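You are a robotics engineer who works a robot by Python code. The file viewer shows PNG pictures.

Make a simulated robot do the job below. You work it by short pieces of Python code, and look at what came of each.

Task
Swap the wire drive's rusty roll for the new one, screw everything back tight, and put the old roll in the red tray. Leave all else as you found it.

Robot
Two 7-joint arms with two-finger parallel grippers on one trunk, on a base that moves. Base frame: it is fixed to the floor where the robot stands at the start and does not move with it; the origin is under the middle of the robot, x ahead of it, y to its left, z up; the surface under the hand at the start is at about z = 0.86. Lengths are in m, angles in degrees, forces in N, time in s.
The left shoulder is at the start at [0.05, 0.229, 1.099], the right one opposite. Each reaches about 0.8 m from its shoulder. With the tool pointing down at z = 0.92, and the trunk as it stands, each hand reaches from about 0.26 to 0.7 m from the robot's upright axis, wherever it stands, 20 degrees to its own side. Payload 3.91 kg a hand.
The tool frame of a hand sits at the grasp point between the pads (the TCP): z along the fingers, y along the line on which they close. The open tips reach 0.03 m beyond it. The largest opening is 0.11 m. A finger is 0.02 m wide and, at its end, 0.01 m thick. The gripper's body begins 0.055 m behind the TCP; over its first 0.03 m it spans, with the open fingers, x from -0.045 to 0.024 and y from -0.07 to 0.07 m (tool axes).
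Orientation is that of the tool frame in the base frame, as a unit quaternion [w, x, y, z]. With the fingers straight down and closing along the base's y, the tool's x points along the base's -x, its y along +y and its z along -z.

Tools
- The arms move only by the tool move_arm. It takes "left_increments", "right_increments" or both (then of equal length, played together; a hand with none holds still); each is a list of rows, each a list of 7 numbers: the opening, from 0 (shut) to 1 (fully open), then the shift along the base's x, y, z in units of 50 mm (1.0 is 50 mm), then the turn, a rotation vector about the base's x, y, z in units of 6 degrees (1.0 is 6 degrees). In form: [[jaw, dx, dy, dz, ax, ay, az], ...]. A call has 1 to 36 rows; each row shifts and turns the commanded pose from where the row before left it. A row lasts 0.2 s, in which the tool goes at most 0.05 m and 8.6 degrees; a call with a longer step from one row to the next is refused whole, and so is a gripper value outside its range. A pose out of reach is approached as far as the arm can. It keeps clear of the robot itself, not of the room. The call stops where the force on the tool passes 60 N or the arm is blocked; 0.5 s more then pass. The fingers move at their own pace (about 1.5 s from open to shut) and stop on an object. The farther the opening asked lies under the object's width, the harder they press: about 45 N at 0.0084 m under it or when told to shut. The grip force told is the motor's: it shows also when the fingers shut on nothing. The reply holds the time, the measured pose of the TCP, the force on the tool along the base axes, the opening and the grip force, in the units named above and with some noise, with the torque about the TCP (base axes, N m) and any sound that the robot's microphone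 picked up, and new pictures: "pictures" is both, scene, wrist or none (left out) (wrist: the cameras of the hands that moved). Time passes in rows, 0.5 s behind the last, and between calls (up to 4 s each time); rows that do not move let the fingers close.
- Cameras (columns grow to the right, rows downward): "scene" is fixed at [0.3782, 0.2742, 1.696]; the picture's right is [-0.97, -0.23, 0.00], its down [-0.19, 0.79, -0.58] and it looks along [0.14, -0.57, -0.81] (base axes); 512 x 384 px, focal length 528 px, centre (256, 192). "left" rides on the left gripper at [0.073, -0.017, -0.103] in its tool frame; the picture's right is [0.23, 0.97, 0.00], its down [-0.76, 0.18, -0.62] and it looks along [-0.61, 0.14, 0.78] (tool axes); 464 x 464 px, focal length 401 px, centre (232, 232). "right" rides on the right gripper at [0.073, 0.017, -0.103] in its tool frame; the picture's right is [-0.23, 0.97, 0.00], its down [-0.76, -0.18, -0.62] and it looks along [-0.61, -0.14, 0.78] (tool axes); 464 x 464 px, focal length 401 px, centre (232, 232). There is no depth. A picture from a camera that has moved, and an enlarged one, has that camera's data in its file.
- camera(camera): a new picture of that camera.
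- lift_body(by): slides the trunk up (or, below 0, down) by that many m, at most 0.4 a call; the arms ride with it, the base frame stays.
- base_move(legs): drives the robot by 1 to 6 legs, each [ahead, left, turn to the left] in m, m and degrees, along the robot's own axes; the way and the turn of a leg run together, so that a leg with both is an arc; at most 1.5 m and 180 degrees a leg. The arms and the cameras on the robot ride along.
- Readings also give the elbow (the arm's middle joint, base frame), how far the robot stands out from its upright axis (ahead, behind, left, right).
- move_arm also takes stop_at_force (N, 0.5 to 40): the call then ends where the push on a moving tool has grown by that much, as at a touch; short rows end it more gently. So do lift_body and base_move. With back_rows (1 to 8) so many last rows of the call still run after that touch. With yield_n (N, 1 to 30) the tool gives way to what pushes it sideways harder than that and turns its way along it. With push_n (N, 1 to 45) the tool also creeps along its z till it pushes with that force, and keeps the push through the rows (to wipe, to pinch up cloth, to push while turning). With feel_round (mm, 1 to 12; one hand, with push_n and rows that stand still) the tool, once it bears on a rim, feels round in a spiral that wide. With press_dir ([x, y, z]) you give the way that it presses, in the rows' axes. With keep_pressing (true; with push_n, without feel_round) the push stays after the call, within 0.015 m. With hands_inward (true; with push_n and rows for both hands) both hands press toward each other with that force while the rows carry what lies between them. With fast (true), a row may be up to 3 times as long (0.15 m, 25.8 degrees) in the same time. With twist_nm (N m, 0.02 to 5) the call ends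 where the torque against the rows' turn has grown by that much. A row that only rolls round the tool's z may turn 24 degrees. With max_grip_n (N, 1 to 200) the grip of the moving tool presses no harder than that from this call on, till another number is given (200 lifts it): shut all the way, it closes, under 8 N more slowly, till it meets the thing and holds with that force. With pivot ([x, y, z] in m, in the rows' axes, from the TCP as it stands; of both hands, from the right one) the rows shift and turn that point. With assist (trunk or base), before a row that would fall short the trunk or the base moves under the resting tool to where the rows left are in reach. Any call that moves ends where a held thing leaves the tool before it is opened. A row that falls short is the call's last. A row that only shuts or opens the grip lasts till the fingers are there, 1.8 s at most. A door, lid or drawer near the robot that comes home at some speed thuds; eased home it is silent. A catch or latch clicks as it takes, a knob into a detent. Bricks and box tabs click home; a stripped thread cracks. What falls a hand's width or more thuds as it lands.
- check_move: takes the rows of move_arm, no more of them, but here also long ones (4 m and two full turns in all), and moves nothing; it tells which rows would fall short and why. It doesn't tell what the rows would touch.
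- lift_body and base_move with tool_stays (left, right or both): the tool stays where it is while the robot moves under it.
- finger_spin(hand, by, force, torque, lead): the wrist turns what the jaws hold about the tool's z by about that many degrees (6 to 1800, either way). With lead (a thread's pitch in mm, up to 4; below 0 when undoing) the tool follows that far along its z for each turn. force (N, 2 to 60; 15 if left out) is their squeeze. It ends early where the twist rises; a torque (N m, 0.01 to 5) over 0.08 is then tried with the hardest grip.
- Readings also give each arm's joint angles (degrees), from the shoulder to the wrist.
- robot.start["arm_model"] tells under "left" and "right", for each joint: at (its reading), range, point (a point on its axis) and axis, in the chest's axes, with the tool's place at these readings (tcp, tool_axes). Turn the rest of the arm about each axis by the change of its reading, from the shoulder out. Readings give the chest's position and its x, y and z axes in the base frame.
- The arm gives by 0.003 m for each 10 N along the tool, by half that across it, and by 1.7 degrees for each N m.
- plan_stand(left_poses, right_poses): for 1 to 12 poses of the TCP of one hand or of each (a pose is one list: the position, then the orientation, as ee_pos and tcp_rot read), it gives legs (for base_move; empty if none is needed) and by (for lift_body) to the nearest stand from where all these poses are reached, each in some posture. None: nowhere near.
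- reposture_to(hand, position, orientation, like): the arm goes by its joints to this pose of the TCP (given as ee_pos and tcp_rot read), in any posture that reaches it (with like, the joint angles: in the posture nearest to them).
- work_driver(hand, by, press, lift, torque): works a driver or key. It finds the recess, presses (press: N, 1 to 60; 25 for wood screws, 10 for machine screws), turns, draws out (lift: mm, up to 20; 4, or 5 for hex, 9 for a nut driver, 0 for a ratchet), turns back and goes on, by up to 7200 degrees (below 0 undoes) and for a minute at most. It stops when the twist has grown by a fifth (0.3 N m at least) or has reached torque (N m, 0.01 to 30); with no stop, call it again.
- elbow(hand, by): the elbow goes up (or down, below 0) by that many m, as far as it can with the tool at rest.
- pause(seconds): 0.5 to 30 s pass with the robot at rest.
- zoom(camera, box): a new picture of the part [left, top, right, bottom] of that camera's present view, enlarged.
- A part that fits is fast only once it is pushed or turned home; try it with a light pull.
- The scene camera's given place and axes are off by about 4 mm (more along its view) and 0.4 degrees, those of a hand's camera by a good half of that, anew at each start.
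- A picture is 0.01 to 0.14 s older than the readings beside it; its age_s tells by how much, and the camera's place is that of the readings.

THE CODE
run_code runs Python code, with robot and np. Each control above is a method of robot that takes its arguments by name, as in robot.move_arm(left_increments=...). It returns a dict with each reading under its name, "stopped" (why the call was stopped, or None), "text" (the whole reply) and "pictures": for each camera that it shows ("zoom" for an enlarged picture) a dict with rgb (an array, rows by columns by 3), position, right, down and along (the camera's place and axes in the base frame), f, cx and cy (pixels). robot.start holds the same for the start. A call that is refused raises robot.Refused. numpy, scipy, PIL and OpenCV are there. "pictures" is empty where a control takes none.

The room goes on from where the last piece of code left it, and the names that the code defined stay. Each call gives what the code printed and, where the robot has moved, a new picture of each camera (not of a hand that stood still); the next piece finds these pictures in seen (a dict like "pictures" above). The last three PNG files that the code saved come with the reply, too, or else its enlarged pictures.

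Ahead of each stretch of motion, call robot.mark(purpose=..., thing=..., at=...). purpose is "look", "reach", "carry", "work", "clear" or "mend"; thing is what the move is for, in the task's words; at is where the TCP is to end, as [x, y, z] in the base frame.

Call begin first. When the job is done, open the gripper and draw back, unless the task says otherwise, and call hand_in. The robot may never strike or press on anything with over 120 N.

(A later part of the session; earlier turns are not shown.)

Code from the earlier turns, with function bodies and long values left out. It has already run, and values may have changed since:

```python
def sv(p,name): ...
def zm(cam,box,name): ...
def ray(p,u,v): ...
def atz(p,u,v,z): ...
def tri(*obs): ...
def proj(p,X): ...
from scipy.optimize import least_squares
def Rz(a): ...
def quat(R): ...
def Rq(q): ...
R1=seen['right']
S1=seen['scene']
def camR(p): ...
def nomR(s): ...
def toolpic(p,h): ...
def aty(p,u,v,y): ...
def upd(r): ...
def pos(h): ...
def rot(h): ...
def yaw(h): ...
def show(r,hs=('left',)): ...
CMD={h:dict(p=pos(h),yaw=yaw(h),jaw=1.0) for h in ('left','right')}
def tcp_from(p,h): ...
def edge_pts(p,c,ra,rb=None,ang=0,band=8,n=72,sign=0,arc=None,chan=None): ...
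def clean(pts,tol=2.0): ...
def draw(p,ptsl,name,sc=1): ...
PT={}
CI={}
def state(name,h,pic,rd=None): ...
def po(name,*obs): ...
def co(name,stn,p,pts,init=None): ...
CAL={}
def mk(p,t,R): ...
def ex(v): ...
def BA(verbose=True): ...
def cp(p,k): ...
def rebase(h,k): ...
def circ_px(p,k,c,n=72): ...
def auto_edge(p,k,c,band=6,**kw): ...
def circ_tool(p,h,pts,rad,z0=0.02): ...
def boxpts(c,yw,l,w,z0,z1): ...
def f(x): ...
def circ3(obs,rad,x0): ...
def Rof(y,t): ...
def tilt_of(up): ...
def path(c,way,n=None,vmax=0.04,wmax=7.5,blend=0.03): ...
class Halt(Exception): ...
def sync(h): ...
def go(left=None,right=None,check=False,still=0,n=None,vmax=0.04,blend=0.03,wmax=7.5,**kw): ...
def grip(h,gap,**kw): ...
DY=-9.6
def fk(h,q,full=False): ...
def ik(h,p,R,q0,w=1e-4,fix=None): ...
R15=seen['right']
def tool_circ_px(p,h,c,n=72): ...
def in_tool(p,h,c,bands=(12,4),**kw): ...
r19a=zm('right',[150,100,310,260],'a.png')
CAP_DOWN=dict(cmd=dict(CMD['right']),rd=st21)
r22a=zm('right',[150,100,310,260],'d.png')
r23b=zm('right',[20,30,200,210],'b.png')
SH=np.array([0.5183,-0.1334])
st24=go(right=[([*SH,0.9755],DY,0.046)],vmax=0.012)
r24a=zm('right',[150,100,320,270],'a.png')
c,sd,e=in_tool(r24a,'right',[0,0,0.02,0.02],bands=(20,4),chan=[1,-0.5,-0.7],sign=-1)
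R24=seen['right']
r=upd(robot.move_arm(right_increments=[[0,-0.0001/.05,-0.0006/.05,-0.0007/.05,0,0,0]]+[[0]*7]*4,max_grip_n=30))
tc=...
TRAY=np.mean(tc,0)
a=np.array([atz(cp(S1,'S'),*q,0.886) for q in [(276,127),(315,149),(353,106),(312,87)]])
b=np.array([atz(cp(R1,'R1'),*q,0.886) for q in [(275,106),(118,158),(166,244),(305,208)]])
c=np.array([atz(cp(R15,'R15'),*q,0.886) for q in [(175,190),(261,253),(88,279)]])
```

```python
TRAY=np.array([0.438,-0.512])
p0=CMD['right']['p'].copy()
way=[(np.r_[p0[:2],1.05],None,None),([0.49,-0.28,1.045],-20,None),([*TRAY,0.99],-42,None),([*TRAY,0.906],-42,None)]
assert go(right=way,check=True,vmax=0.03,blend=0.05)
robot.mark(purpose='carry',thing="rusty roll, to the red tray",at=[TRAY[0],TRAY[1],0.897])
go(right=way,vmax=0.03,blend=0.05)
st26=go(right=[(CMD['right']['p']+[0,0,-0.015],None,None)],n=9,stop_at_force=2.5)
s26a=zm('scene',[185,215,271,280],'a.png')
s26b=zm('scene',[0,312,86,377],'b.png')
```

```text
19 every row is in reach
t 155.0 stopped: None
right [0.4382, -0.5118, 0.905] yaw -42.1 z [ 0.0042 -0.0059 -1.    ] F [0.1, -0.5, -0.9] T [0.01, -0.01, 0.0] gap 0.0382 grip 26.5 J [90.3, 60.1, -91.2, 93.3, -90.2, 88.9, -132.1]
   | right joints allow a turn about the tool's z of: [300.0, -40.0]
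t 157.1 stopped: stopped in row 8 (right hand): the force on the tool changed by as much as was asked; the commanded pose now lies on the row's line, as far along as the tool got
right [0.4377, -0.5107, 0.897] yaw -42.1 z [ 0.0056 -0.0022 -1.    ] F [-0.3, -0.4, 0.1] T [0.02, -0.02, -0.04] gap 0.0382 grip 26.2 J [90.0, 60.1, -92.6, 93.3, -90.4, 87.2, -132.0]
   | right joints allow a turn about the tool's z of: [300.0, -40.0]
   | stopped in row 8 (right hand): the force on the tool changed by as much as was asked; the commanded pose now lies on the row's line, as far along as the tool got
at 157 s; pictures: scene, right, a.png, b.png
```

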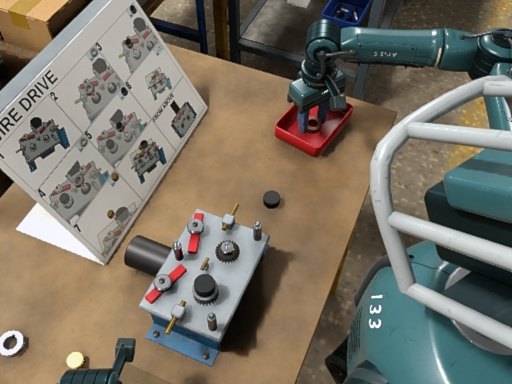

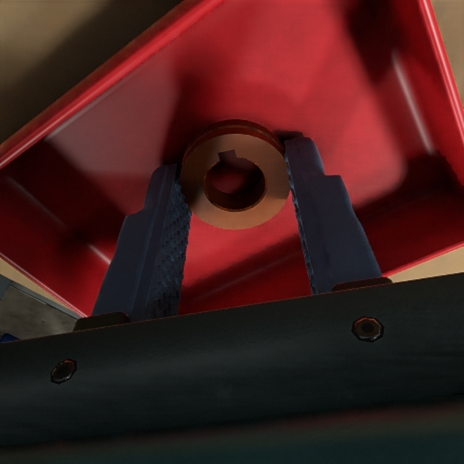

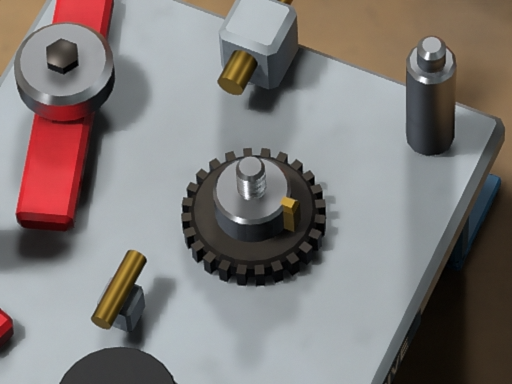

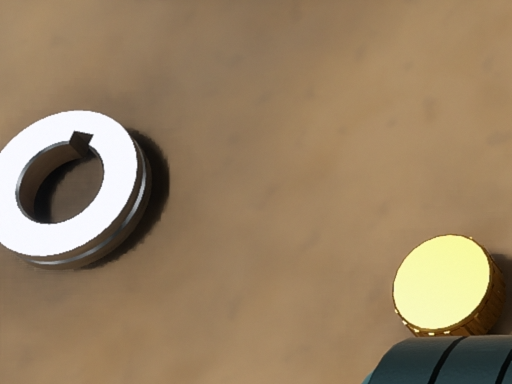

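```python
robot.mark(purpose='clear',thing="rusty roll in the red tray",at=list(pos('right')))
grip('right',0.05)
p0=CMD['right']['p'].copy();cd=np.array(CAP_DOWN['rd']['right_ee_pos'])
way=[(np.r_[p0[:2],0.965],None,0.05,(0,0)),([*cd[:2],0.96],DY,0.05),([*cd[:2],0.918],DY,0.048)]
assert go(right=way,check=True,blend=0.035,vmax=0.035)
robot.mark(purpose='reach',thing="black cap on the table",at=[cd[0],cd[1],0.918])
st27=go(right=way,blend=0.035,vmax=0.035)
P=cp(s26b,'S')
def circ_z(P,pts,z):
    X=np.array([atz(P,*q,z) for q in pts]);s=least_squares(lambda c:np.linalg.norm(X[:,:2]-c[:2],axis=1)-c[2],[*X.mean(0)[:2],0.01],x_scale=1e-3);return s.x,s.fun.std()
en=clean(edge_pts(s26b,(62,183),84,64,-45,band=10,sign=-1),1.2);eu=clean(edge_pts(s26b,(442,282),52,44,-45,band=6,sign=-1),1.2)
NR,sd=circ_z(P,en,0.872);print(NR,sd,'nut',circ_z(P,eu,0.8745))
K=np.array([atz(P,*q,0.872) for q in [(74,130),(94,134)]])[:,:2]-NR[:2];KD=np.degrees(np.arctan2(*K.mean(0)[::-1]));print(KD)
draw(s26b,[en,eu],'a.png')
```

```text
t 157.6 stopped: None
right [0.4377, -0.5107, 0.897] yaw -42.1 z [ 0.0056 -0.0022 -1.    ] F [-0.1, -0.1, 0.1] T [0.0, 0.01, -0.02] gap 0.05 grip 0.1 J [90.0, 60.1, -92.6, 93.3, -90.4, 87.2, -132.0]
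   | left_mean force: [0.21, -0.18, 0.01]
   | right_mean force: [0.08, -0.07, -0.03]
   | right joints allow a turn about the tool's z of: [300.0, -40.0]
11 every row is in reach
t 160.4 stopped: None
right [0.4763, -0.2994, 0.918] yaw -9.8 z [-0.004   0.0003 -1.    ] F [-0.6, 0.5, 0.5] T [-0.03, -0.02, -0.02] gap 0.047 grip 0.0 J [90.9, 39.2, -90.0, 109.3, -89.1, 90.6, -127.4]
   | right joints allow a turn about the tool's z of: [300.0, -40.0]
[0.824  0.0736 0.0201] 4.235788266641206e-05 nut (array([0.7114, 0.075 , 0.0124]), np.float64(4.340168025303686e-05))
-87.41329150111916
at 160 s; pictures: scene, right, a.png
```

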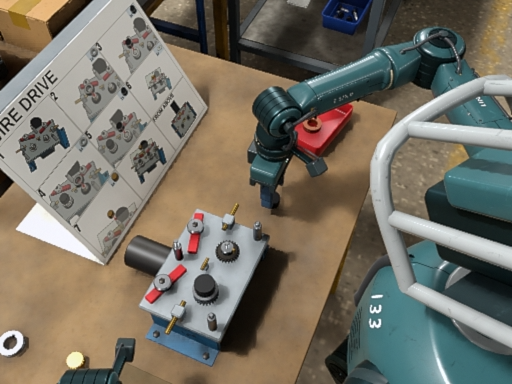

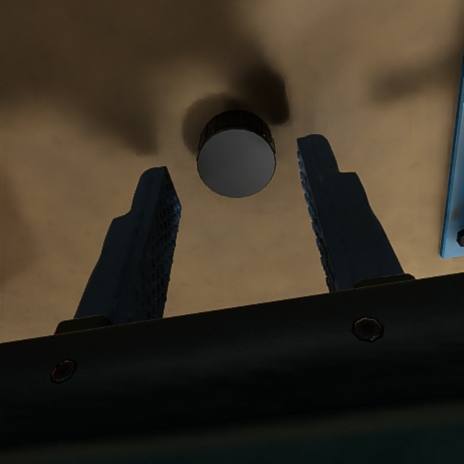

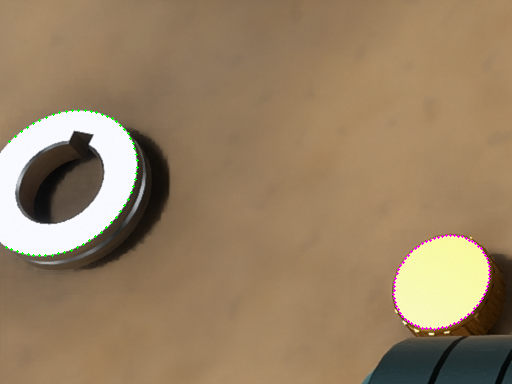

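```python
R27=seen['right']
sync('left');print(CMD['left'])
YK=KD+180
p0=CMD['left']['p'].copy()
way1=[(np.r_[p0[:2],0.96],None,0.034,(0,0)),([*NR[:2],0.955],YK,0.056),([*NR[:2],0.91],YK,0.056)]
go(left=way1,check=True,blend=0.03,vmax=0.035)
wayc=way1+[([*NR[:2],0.893],YK,0.04),([*NR[:2],0.99],YK,0.04),([*SH,1.05],DY,0.04),([*SH,0.974],DY,0.048)]
go(left=wayc,check=True,blend=0.001,vmax=0.049,wmax=8.5)
wayc[-1]=([SH[0],SH[1]-0.01,0.974],DY,0.048)
go(left=wayc,check=True,blend=0.001,vmax=0.049,wmax=8.5)
wayc[-1]=([SH[0],SH[1]-0.025,0.974],DY,0.048)
go(left=wayc,check=True,blend=0.001,vmax=0.049,wmax=8.5)
zm('scene',[220,80,360,220],'a.png')
```

```text
{'p': array([0.5893, 0.164 , 0.9011]), 'yaw': np.float64(80.66793203280896), 'jaw': 0.2727272727272727, 't': array([0.0031, 0.0026])}
12 every row is in reach
25 every row is in reach
25 every row is in reach
25 every row is in reach
at 160 s; pictures: scene, a.png
```

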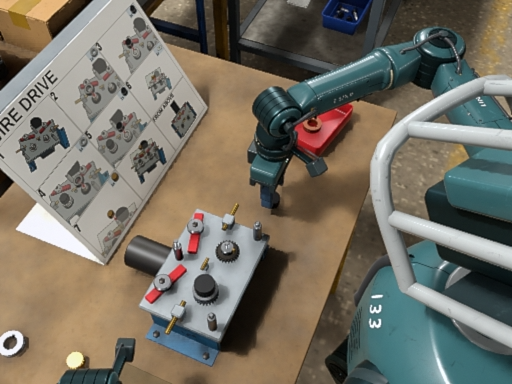

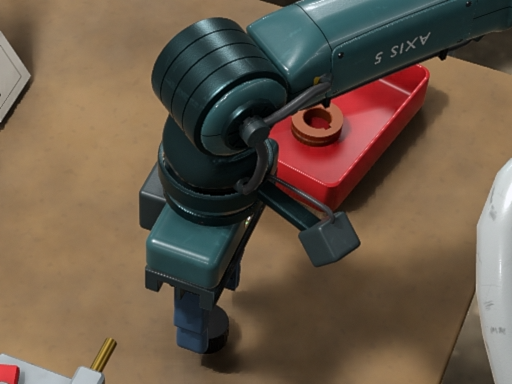

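```python
way1[-1]=([*NR[:2],0.899],YK,0.056)
robot.mark(purpose='reach',thing="new roll",at=[NR[0],NR[1],0.8925])
st28=go(left=way1,blend=0.03,vmax=0.035)
l28a=zm('left',[140,85,320,265],'a.png')
c,sd,e=in_tool(l28a,'left',[0,0,0.026,0.02],bands=(22,4),sign=-1);print(c,sd);draw(l28a,[e],'a.png',2)
```

```text
t 163.3 stopped: None
left [0.8248, 0.0755, 0.897] yaw 92.4 z [-0.0014 -0.0014 -1.    ] F [0.0, 0.7, 0.3] T [0.03, 0.02, -0.04] gap 0.0569 grip 0.1 J [90.8, 48.0, -94.7, 68.7, -87.9, 86.3, -39.6]
   | left joints allow a turn about the tool's z of: [130.0, -210.0]
[ 0.0062 -0.0005  0.0153  0.02  ] 0.00026242698233905365
at 163 s; pictures: scene, left, a.png
```

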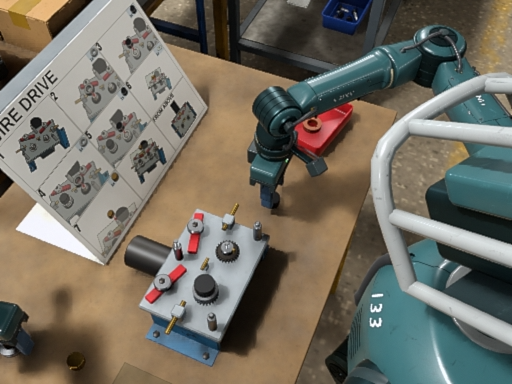

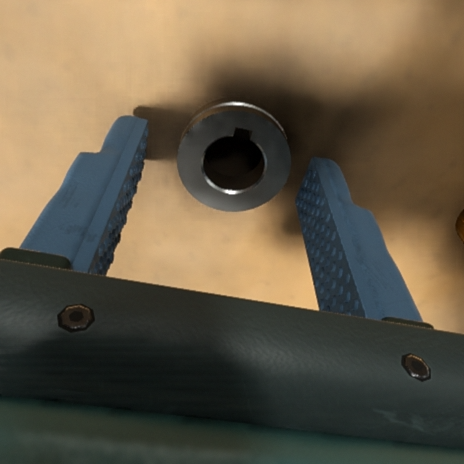

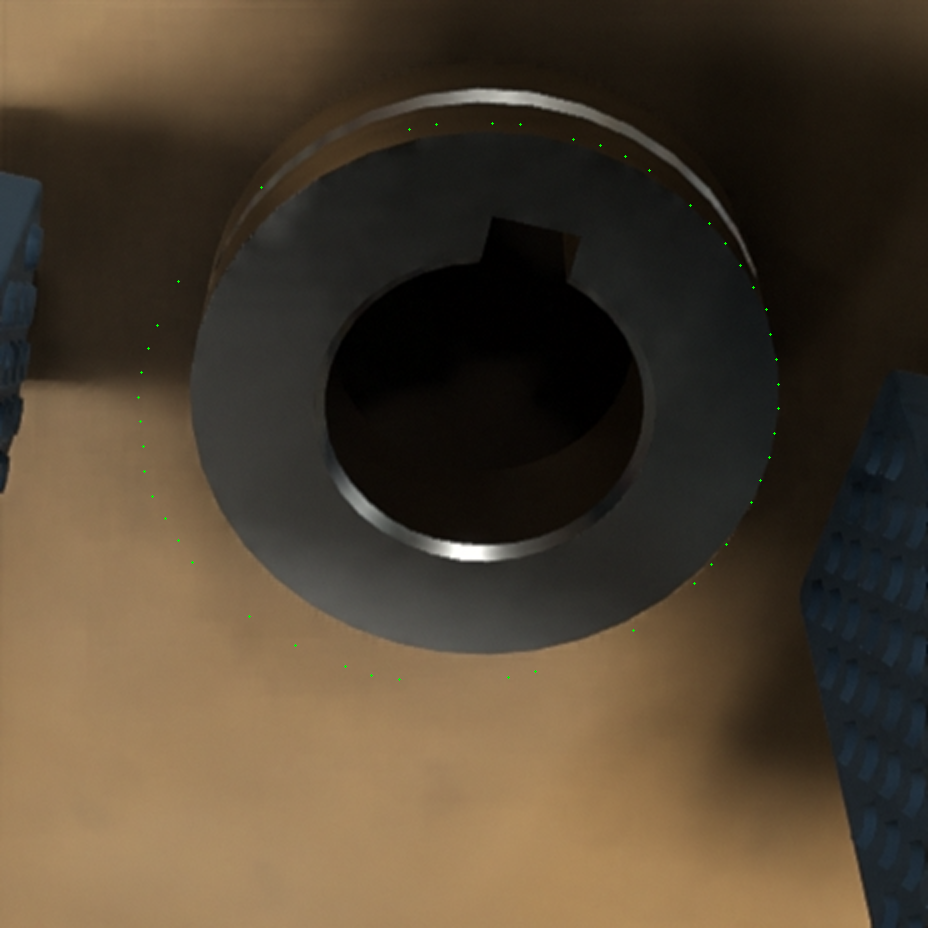

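```python
def chroma(p):
    im=p['rgb'].astype(float)+6;g=(im[...,0]-im[...,2])/(im[...,0]+im[...,2]);q=dict(p);q['rgb']=np.repeat((np.clip(g*300+60,0,255))[...,None],3,2);return q
e=clean(edge_pts(chroma(l28a),(242,196),147,130,band=4,sign=1),1.5);print(circ_tool(l28a,'left',e,0.02))
e=clean(edge_pts(l28a,(242,196),147,130,band=3,chan=[0,0.3,0.7]),1.2);c,sd=circ_tool(l28a,'left',e,0.02);print(c,sd)
Pt=mk(l28a,*CAL['mt']['left']);K=np.array([atz(Pt,*q,c[2]) for q in [(246.5,108),(290.5,118)]])[:,:2]-c[:2];print('keyway in tool',np.degrees(np.arctan2(*K.mean(0)[::-1])),K)
print(pos('left')+rot('left')@c, tcp_from(l28a,'left')[0])
draw(l28a,[e],'a.png')
```

```text
(array([0.0019, 0.0023, 0.0256]), np.float64(8.196668909426552e-05))
[0.0021 0.0022 0.0253] 5.541647902524573e-05
keyway in tool 0.32397790984537894 [[ 0.0141 -0.0028]
 [ 0.0141  0.003 ]]
[0.8227 0.0733 0.8718] [0.8267 0.0759 0.8976]
at 163 s; pictures: a.png
```

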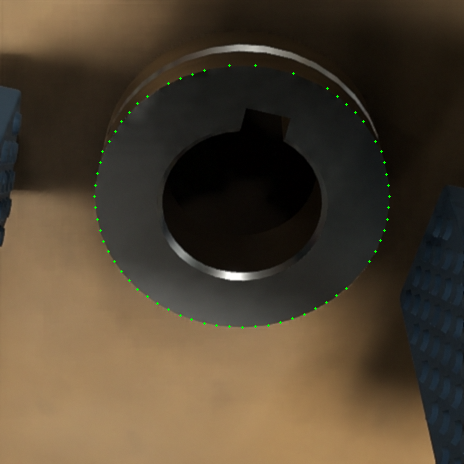

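```python
def settle_grip(h,d,gap0,force,nclose=4):
    d=np.asarray(d)/0.05
    rows=[[gap0/0.11,*map(float,d/2),0,0,0]]*2+[[0.]*7]*nclose
    r=upd(robot.move_arm(**{h+'_increments':rows},max_grip_n=force));show(r,(h,))
    CMD[h]['p']=CMD[h]['p']+d*0.05;CMD[h]['jaw']=0.0
    if r['stopped']: sync(h);raise Halt(r['stopped'])
    return r
st29=settle_grip('left',rot('left')@(c-[0,0,0.0205]),0.048,30)
l29a=zm('left',[140,85,320,265],'a.png')
c,sd,e=in_tool(chroma(l29a),'left',[0,0,0.0205,0.02],bands=(10,3),sign=1);print(c,sd)
c,sd,e=in_tool(l29a,'left',c,bands=(2.5,),chan=[0,0.3,0.7]);print(c,sd);draw(l29a,[e],'a.png',2)
```

```text
t 165.4 stopped: None
left [0.8221, 0.0726, 0.8922] yaw 92.4 z [-0.0001  0.0057 -1.    ] F [0.2, -0.9, 0.0] T [-0.04, 0.04, 0.0] gap 0.0382 grip 26.6 J [90.4, 47.8, -94.9, 69.4, -88.2, 85.9, -38.7]
   | left_mean force: [-0.06, 0.01, -0.09]
   | right_mean force: [0.4, -0.3, -0.06]
   | left joints allow a turn about the tool's z of: [130.0, -210.0]
[-0.0014  0.      0.0206  0.02  ] 0.0001068909631003694
[-0.0014 -0.      0.0204  0.02  ] 0.00012136740727151623
at 165 s; pictures: scene, left, a.png
```

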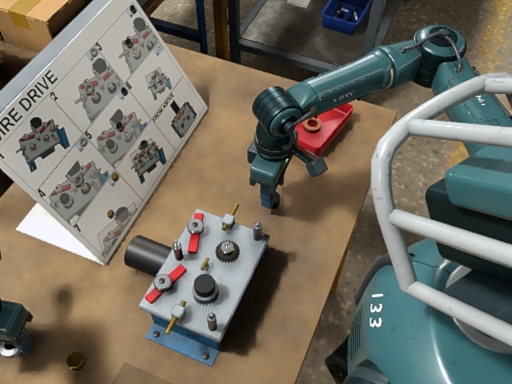

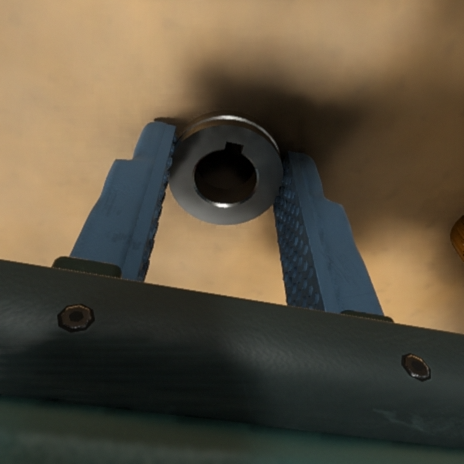

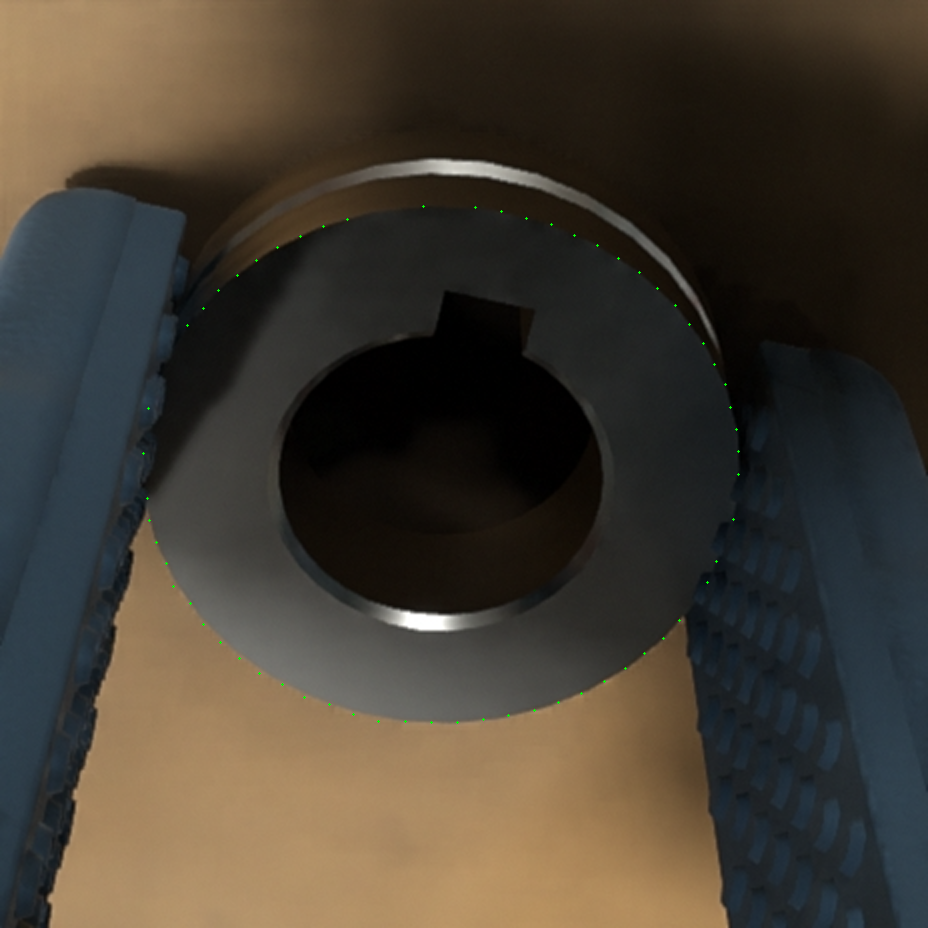

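```python
RIN=c[:3].copy()
Pt=mk(l29a,*CAL['mt']['left']);K=np.array([atz(Pt,*q,c[2]) for q in [(223,145.5),(267.5,155)]])[:,:2]-c[:2];ka=np.degrees(np.arctan2(*K.mean(0)[::-1]));print('keyway in tool',ka)
YP=DY+ka
sync('left');p0=CMD['left']['p'].copy()
T=np.r_[SH,0]-Rof(YP,(0,0))@np.r_[RIN[:2],0]
way=[(np.r_[p0[:2],0.96],None,None),([0.70,0.0,1.05],50,None,(0,0)),([*T[:2],1.05],YP,None,(0,0)),([*T[:2],1.006],YP,None,(0,0))]
assert go(left=way,check=True,vmax=0.028,blend=0.04)
robot.mark(purpose='carry',thing="new roll, onto the wire drive's shaft",at=[T[0],T[1],0.975])
st30=go(left=way,vmax=0.028,blend=0.04)
l30a=zm('left',[140,65,320,245],'a.png')
s30a=zm('scene',[185,205,271,270],'b.png')
```

```text
keyway in tool 0.2035994350768634
20 every row is in reach
t 169.8 stopped: None
left [0.5169, -0.1338, 1.0067] yaw -9.2 z [-0.0038  0.0023 -1.    ] F [0.5, 0.0, -0.6] T [0.04, 0.0, -0.03] gap 0.0382 grip 26.4 J [100.8, 21.9, -84.1, 106.3, -77.4, 96.6, -76.2]
   | left joints allow a turn about the tool's z of: [90.0, -290.0]
at 170 s; pictures: scene, left, a.png, b.png
```

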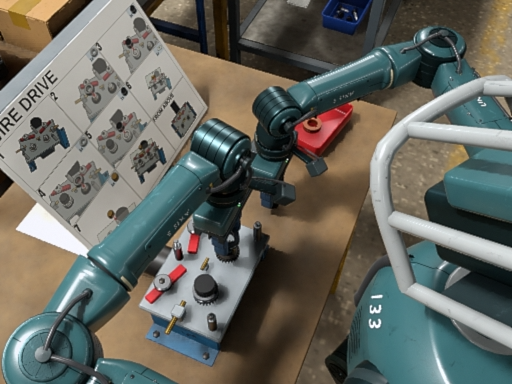

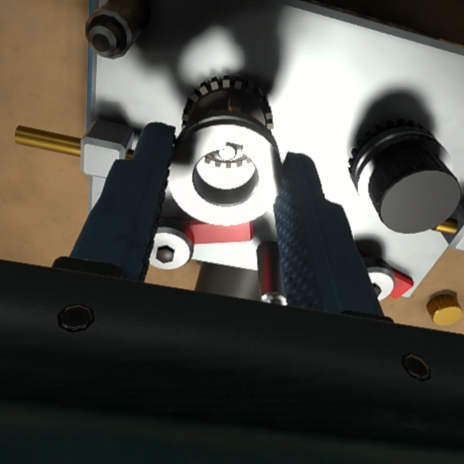

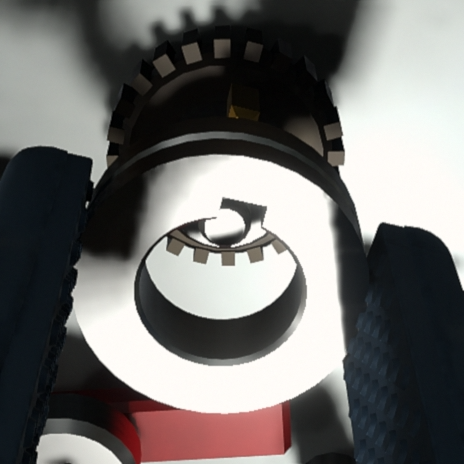

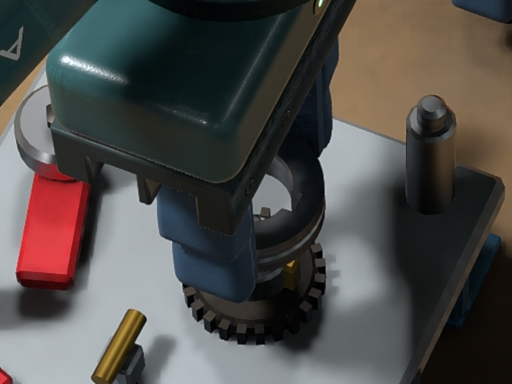

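```python
L30=seen['left'];state('L30','left',L30,st30)
l30b=zm('left',[50,0,166,116],'b.png');l30c=zm('left',[340,120,464,244],'c.png')
po('pinR',('L30',L30,101,42));po('studR',('L30',l30a,224.5,226.5));po('hexR',('L30',L30,164.5,255.5))
BA(False)
ea=auto_edge(l30c,'L30',CI['capL'],6);co('capL','L30',l30c,ea);BA(False)
p,R=CAL['tp']['L30'];print(p,R[:,2],PT['studR'],CI['rollR'],CI['capR'])
print('roll bottom centre',p+R@(RIN+[0,0,0.012]))
draw(l30a,[tool_circ_px(l30a,'left',np.r_[RIN,0.02]),circ_px(l30a,'L30',[*SH,PT['studR'][2],0.003]),circ_px(l30a,'L30',[*SH,0.942,0.0205])],'a.png',2)
draw(l30b,[proj(cp(l30b,'L30'),PT['pinR'])],'b.png');draw(l30c,[ea,circ_px(l30c,'L30',CI['capL'])],'c.png')
```

```text
cost 129.25036331899418 bad: [('tubeRiS', np.float64(2.6)), ('capRL6', np.float64(2.7))]
cost 141.57938593751024 bad: [('tubeRiS', np.float64(2.6)), ('capRL6', np.float64(2.8)), ('capLL6', np.float64(2.2))]
[ 0.5167 -0.134   1.007 ] [-0.0019  0.0026 -1.    ] [ 0.5184 -0.1337  0.9654] [ 0.5182 -0.1335  0.9549  0.02  ] [ 0.5185 -0.133   0.9737  0.0157]
roll bottom centre [ 0.518  -0.1342  0.9746]
at 170 s; pictures: a.png, b.png, c.png
```

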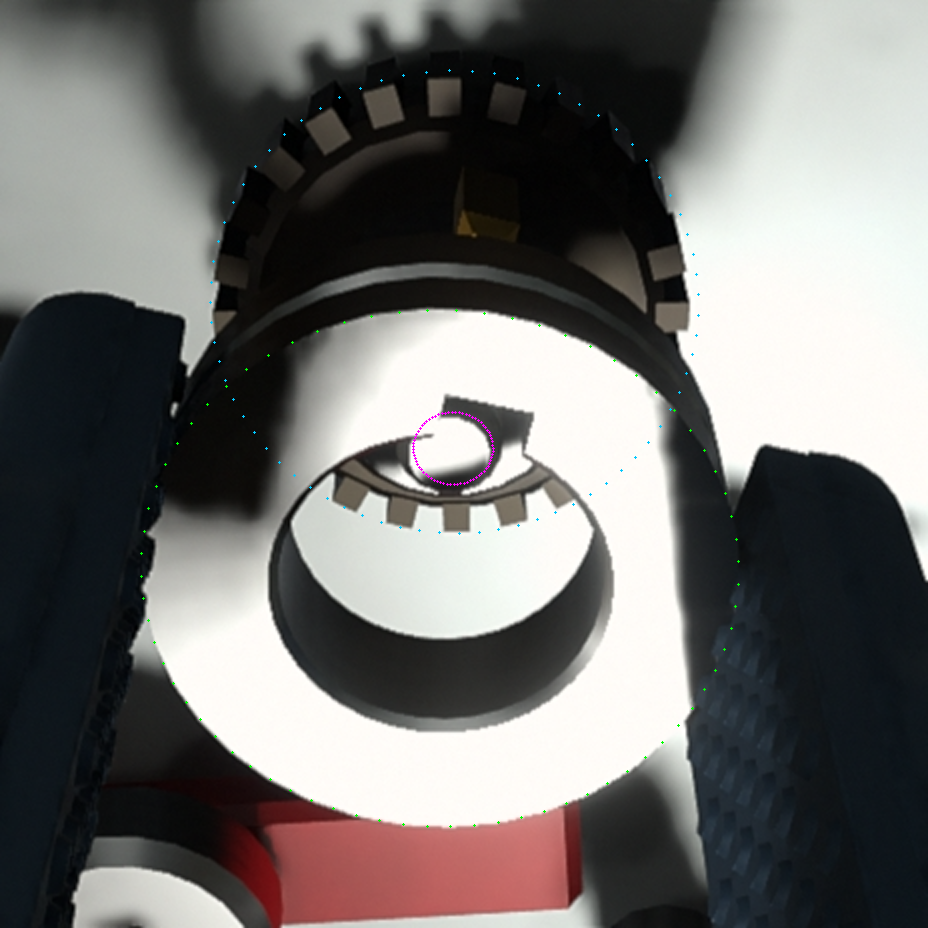

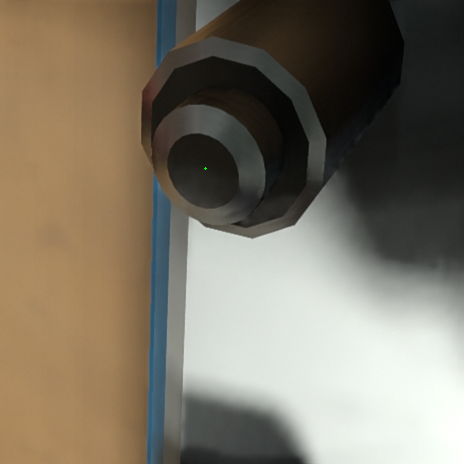

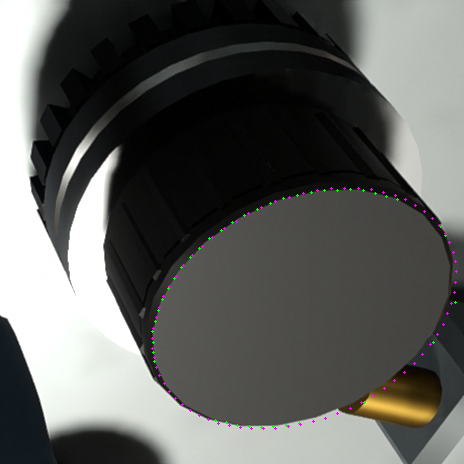

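```python
rebase('left','L30');p0=CMD['left']['p'].copy()
st31=go(left=[(p0+[0.0003,0.0004,-0.012],None,None),(np.r_[p0[:2]+[0.0003,0.0004],0.971],None,None)],n=14,stop_at_force=7,blend=0.003)
l31a=zm('left',[140,85,320,265],'a.png')
s31a=zm('scene',[185,205,271,270],'b.png')
```

```text
cmd offset [-0.0002 -0.0008  0.001 ]
t 173.2 stopped: stopped in row 14 (left hand): the force on the tool changed by as much as was asked; the commanded pose now lies on the row's line, as far along as the tool got
left [0.5166, -0.1337, 0.9758] yaw -9.2 z [-0.002   0.0002 -1.    ] F [0.3, 0.9, 0.2] T [-0.01, -0.02, 0.01] gap 0.0382 grip 27.1 J [98.6, 22.3, -87.3, 107.8, -80.4, 93.3, -76.0]
   | left joints allow a turn about the tool's z of: [90.0, -290.0]
   | stopped in row 14 (left hand): the force on the tool changed by as much as was asked; the commanded pose now lies on the row's line, as far along as the tool got
at 173 s; pictures: scene, left, a.png, b.png
```

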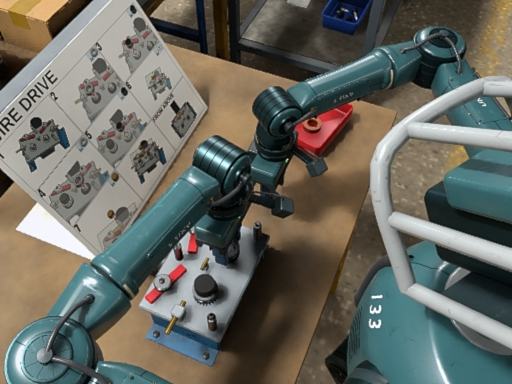

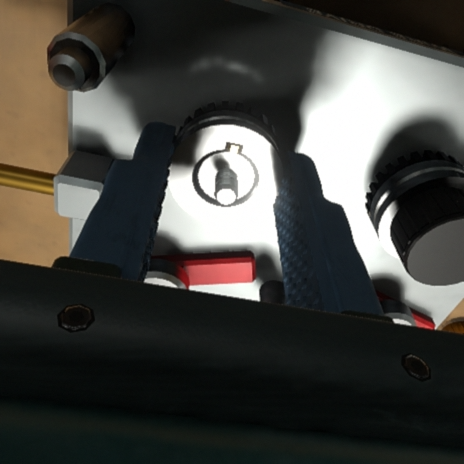

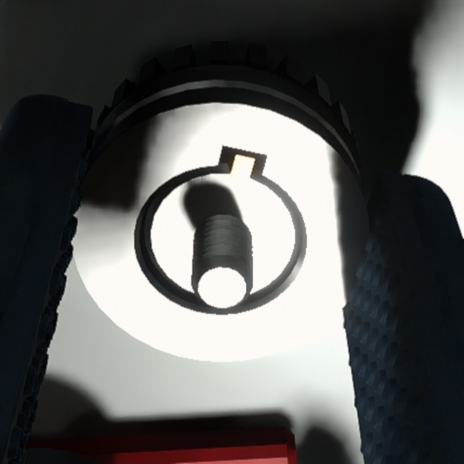

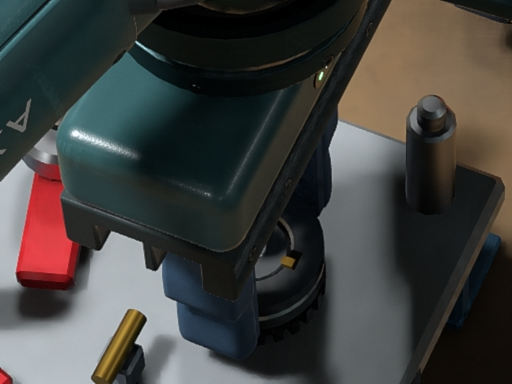

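```python
L31=seen['left'];state('L31','left',L31,st31);po('studR',('L31',l31a,221.5,288));po('pinR',('L31',L31,63.5,75.5))
robot.mark(purpose='clear',thing="new roll on its shaft",at=list(pos('left')))
grip('left',0.047)
p0=CMD['left']['p'].copy();gd=np.array([0.5895,0.1642,0.9008])
way=[(np.r_[p0[:2],1.055],None,0.047,(0,0)),([*gd[:2],1.03],75,0.034),([*gd[:2],0.96],80.6,0.032),([*gd[:2],0.906],80.6,0.03)]
assert go(left=way,check=True,vmax=0.035,blend=0.03)
robot.mark(purpose='reach',thing="yellow handle of the clear guard",at=list(gd))
st32=go(left=way,vmax=0.035,blend=0.03)
s32a=zm('scene',[185,215,271,280],'a.png')
draw(s32a,[circ_px(s32a,'S',CI['rollR'])],'a.png',2)
r32a=zm('right',[150,80,310,240],'b.png')
c,sd,e=in_tool(r32a,'right',[-0.0005,0,0.04,0.0157],bands=(12,3));print(c,sd);draw(r32a,[e],'b.png')
c0,sd,e=in_tool(r22a,'right',[0,0,0.017,0.0157],bands=(8,3));print(c0,sd)
```

```text
t 173.8 stopped: None
left [0.5164, -0.1339, 0.9754] yaw -9.2 z [-0.002   0.0002 -1.    ] F [0.9, 0.0, -0.1] T [0.0, 0.01, -0.01] gap 0.0473 grip 0.1 J [98.6, 22.2, -87.3, 107.5, -80.5, 93.3, -76.0]
   | left_mean force: [0.18, 0.13, 0.15]
   | right_mean force: [0.11, -0.3, 0.37]
   | left joints allow a turn about the tool's z of: [90.0, -290.0]
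18 every row is in reach
t 177.8 stopped: None
left [0.5899, 0.1636, 0.9067] yaw 80.3 z [ 0.  0. -1.] F [0.9, 0.2, 0.9] T [-0.01, -0.01, 0.02] gap 0.0306 grip 0.1 J [90.4, 85.7, -91.6, 133.2, -90.7, 89.0, -24.8]
   | left joints allow a turn about the tool's z of: [140.0, -190.0]
[-0.0023  0.      0.0413  0.0157] 0.00011129716243383468
[-0.0012 -0.0001  0.0179  0.0157] 0.0001446258129669315
at 178 s; pictures: scene, left, a.png, b.png
```

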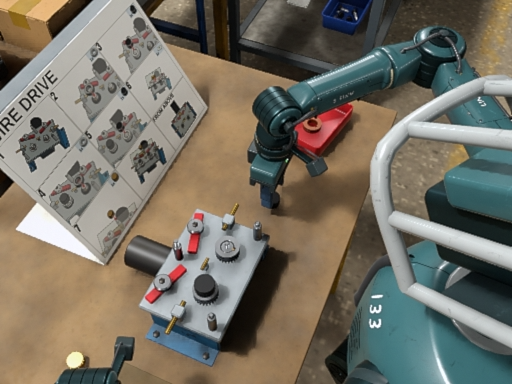

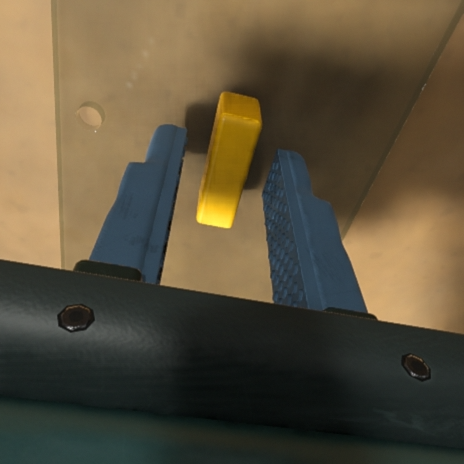

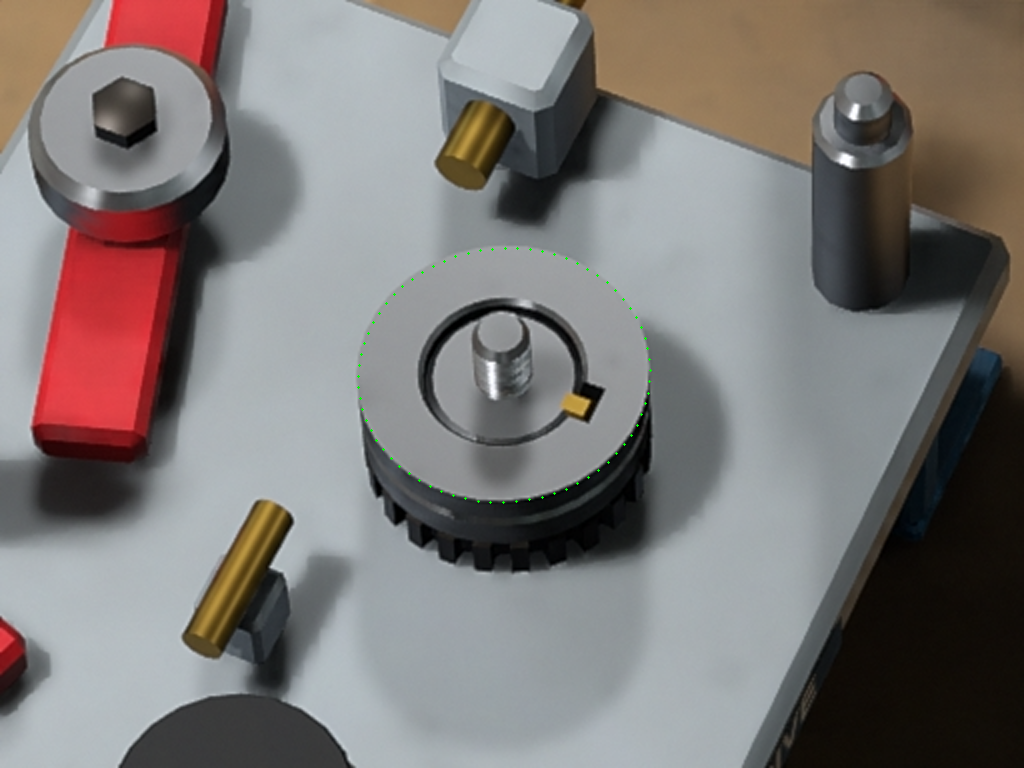

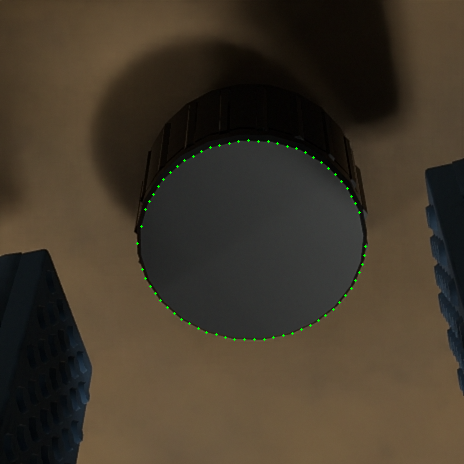

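```python
robot.mark(purpose='reach',thing="black cap on the table",at=list(cd))
d=rot('right')@np.array([-0.0013,0,0.0232])
rows=[[0.044/0.11,*map(float,d/0.05*w),0,0,0] for w in (0.3,0.45)]+[[0.04/0.11,*map(float,d/0.05*0.25),0,0,0]]+[[0.04/0.11]+[0.]*6]+[[0.]*7]*4
st33=upd(robot.move_arm(right_increments=rows,max_grip_n=25));show(st33,('right',));CMD['right']['jaw']=0.0;sync('right')
r33a=zm('right',[150,100,310,260],'a.png')
c,sd,e=in_tool(r33a,'right',[0,0,0.017,0.0154],bands=(8,3));print(c,sd,in_tool(r22a,'right',[0,0,0.017,0.0154],bands=(8,3))[0],in_tool(r19a,'right',[0,0,0.017,0.0154],bands=(8,3))[0]);draw(r33a,[e],'a.png')
```

```text
t 180.1 stopped: None
right [0.4791, -0.3004, 0.895] yaw -9.8 z [-0.004   0.0003 -1.    ] F [-0.5, 0.2, 0.4] T [0.0, 0.0, -0.01] gap 0.0305 grip 22.3 J [88.9, 39.0, -91.8, 109.0, -91.5, 88.2, -127.5]
   | left_mean force: [0.02, 0.1, -0.04]
   | right_mean force: [0.03, 0.18, 0.13]
   | right joints allow a turn about the tool's z of: [300.0, -40.0]
[0.0003 0.0002 0.0164 0.0154] 8.052104164782246e-05 [0.0002 0.0001 0.0157 0.0154] [0.0001 0.0001 0.0159 0.0154]
at 180 s; pictures: scene, right, a.png
```

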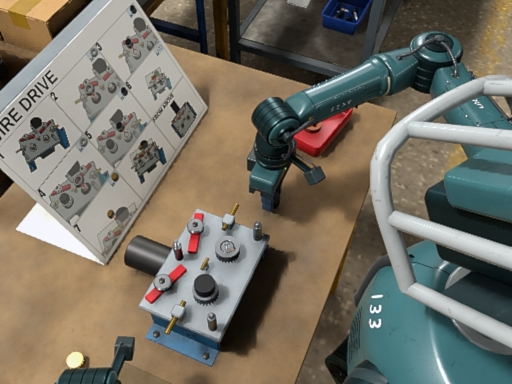

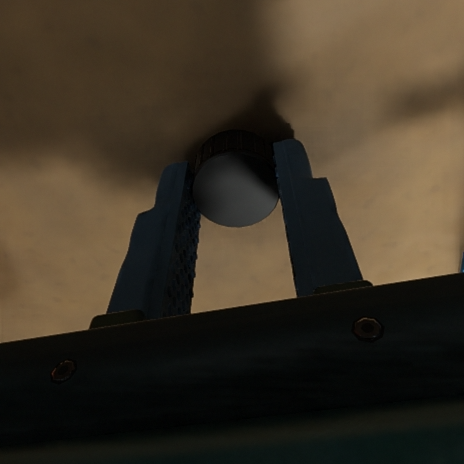

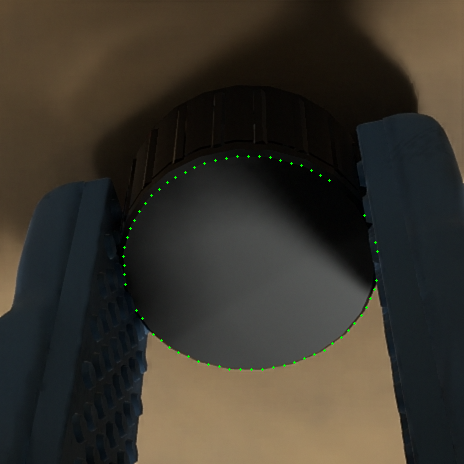

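```python
BA(False);print(PT['studR'],CI['rollR'])
CIN=np.array([0.0004,0.0001,0.035]);SH=np.array([0.5183,-0.1335])
T=np.r_[SH,0]-Rof(DY,(0,0))@np.r_[CIN[:2],0]
p0=CMD['right']['p'].copy()
way=[(np.r_[p0[:2],1.045],None,None,(0,0)),([*T[:2],1.05],DY,None),([*T[:2],1.008],DY,None)]
assert go(right=way,check=True,vmax=0.028,blend=0.04)
robot.mark(purpose='carry',thing="black cap, onto the new roll's stud",at=[T[0],T[1],0.995])
st34=go(right=way,vmax=0.028,blend=0.04)
r34a=zm('right',[150,80,310,240],'a.png');r34b=zm('right',[20,30,200,210],'c.png')
s34a=zm('scene',[185,205,271,270],'b.png')
```

```text
cost 142.6086959065748 bad: [('tubeRiS', np.float64(2.6)), ('capRL6', np.float64(2.8)), ('capLL6', np.float64(2.2))]
[ 0.5183 -0.1336  0.9658] [ 0.5182 -0.1335  0.9549  0.02  ]
14 every row is in reach
t 183.3 stopped: None
right [0.5193, -0.1326, 1.0053] yaw -9.9 z [-0.004   0.0003 -1.    ] F [-0.3, 0.3, 0.2] T [-0.06, 0.01, -0.01] gap 0.0305 grip 21.0 J [101.9, 10.2, -85.6, 96.8, -77.5, 95.1, -109.9]
   | right joints allow a turn about the tool's z of: [320.0, -60.0]
at 183 s; pictures: scene, right, a.png, c.png, b.png
```

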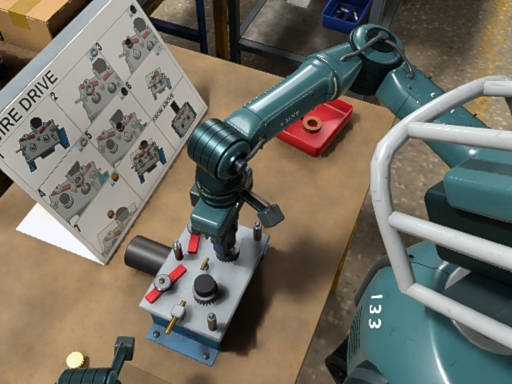

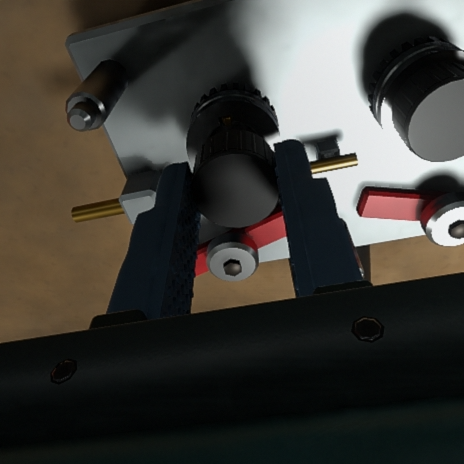

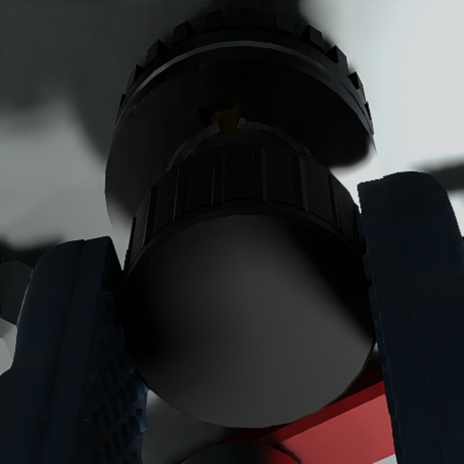

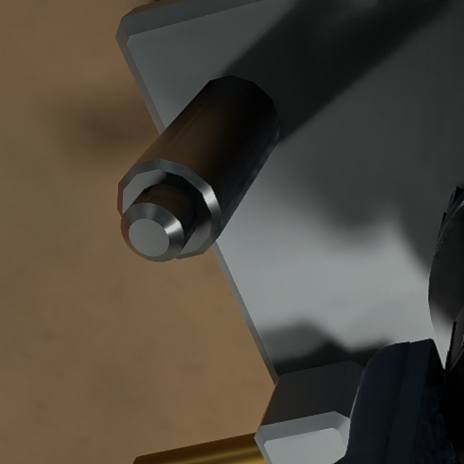

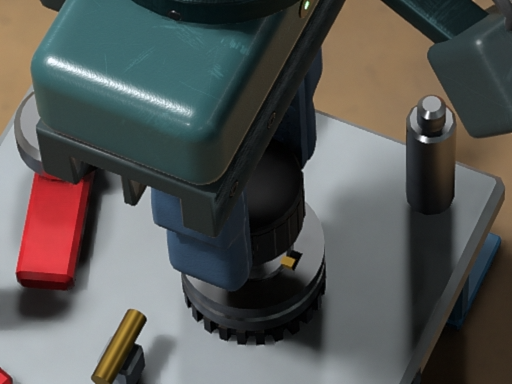

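```python
R34=seen['right'];state('R34','right',R34,st34)
r34c=zm('right',[180,205,296,321],'c.png')
po('pinR',('R34',r34b,149,237));po('hexR',('R34',R34,232.5,269))
po('plNR',('R34',r34b,127,41),('R23',r23b,114.5,44));PT['plNR']=atz(cp(r23b,'R23'),114.5,44,0.935)
BA(False)
ea=auto_edge(r34c,'R34',CI['washR'],6);co('washR','R34',r34c,ea);BA(False)
p,R=CAL['tp']['R34'];print(p,R[:,2],'cap bottom centre',p+R@CIN,PT['studR'])
g=dict(r34a);g['rgb']=(255*(r34a['rgb']/255.)**0.45).astype(np.uint8)
draw(g,[circ_px(r34a,'R34',CI['rollR']),tool_circ_px(r34a,'right',np.r_[CIN,0.016])],'a.png',2)
draw(s34a,[circ_px(s34a,'S',np.r_[p+R@CIN,0.016]),circ_px(s34a,'S',np.r_[p+R@(CIN-[0,0,0.0185]),0.0155])],'b.png',2);draw(r34c,[ea],'c.png')
```

```text
cost 146.43901363826905 bad: [('tubeRiS', np.float64(2.6)), ('capRL6', np.float64(2.8)), ('capLL6', np.float64(2.2))]
cost 147.1095670689788 bad: [('tubeRiS', np.float64(2.6)), ('capRL6', np.float64(2.8)), ('capLL6', np.float64(2.2))]
[ 0.5197 -0.1334  1.006 ] [-0.003  -0.0017 -1.    ] cap bottom centre [ 0.5193 -0.1333  0.971 ] [ 0.5183 -0.1336  0.9658]
at 183 s; pictures: a.png, b.png, c.png
```

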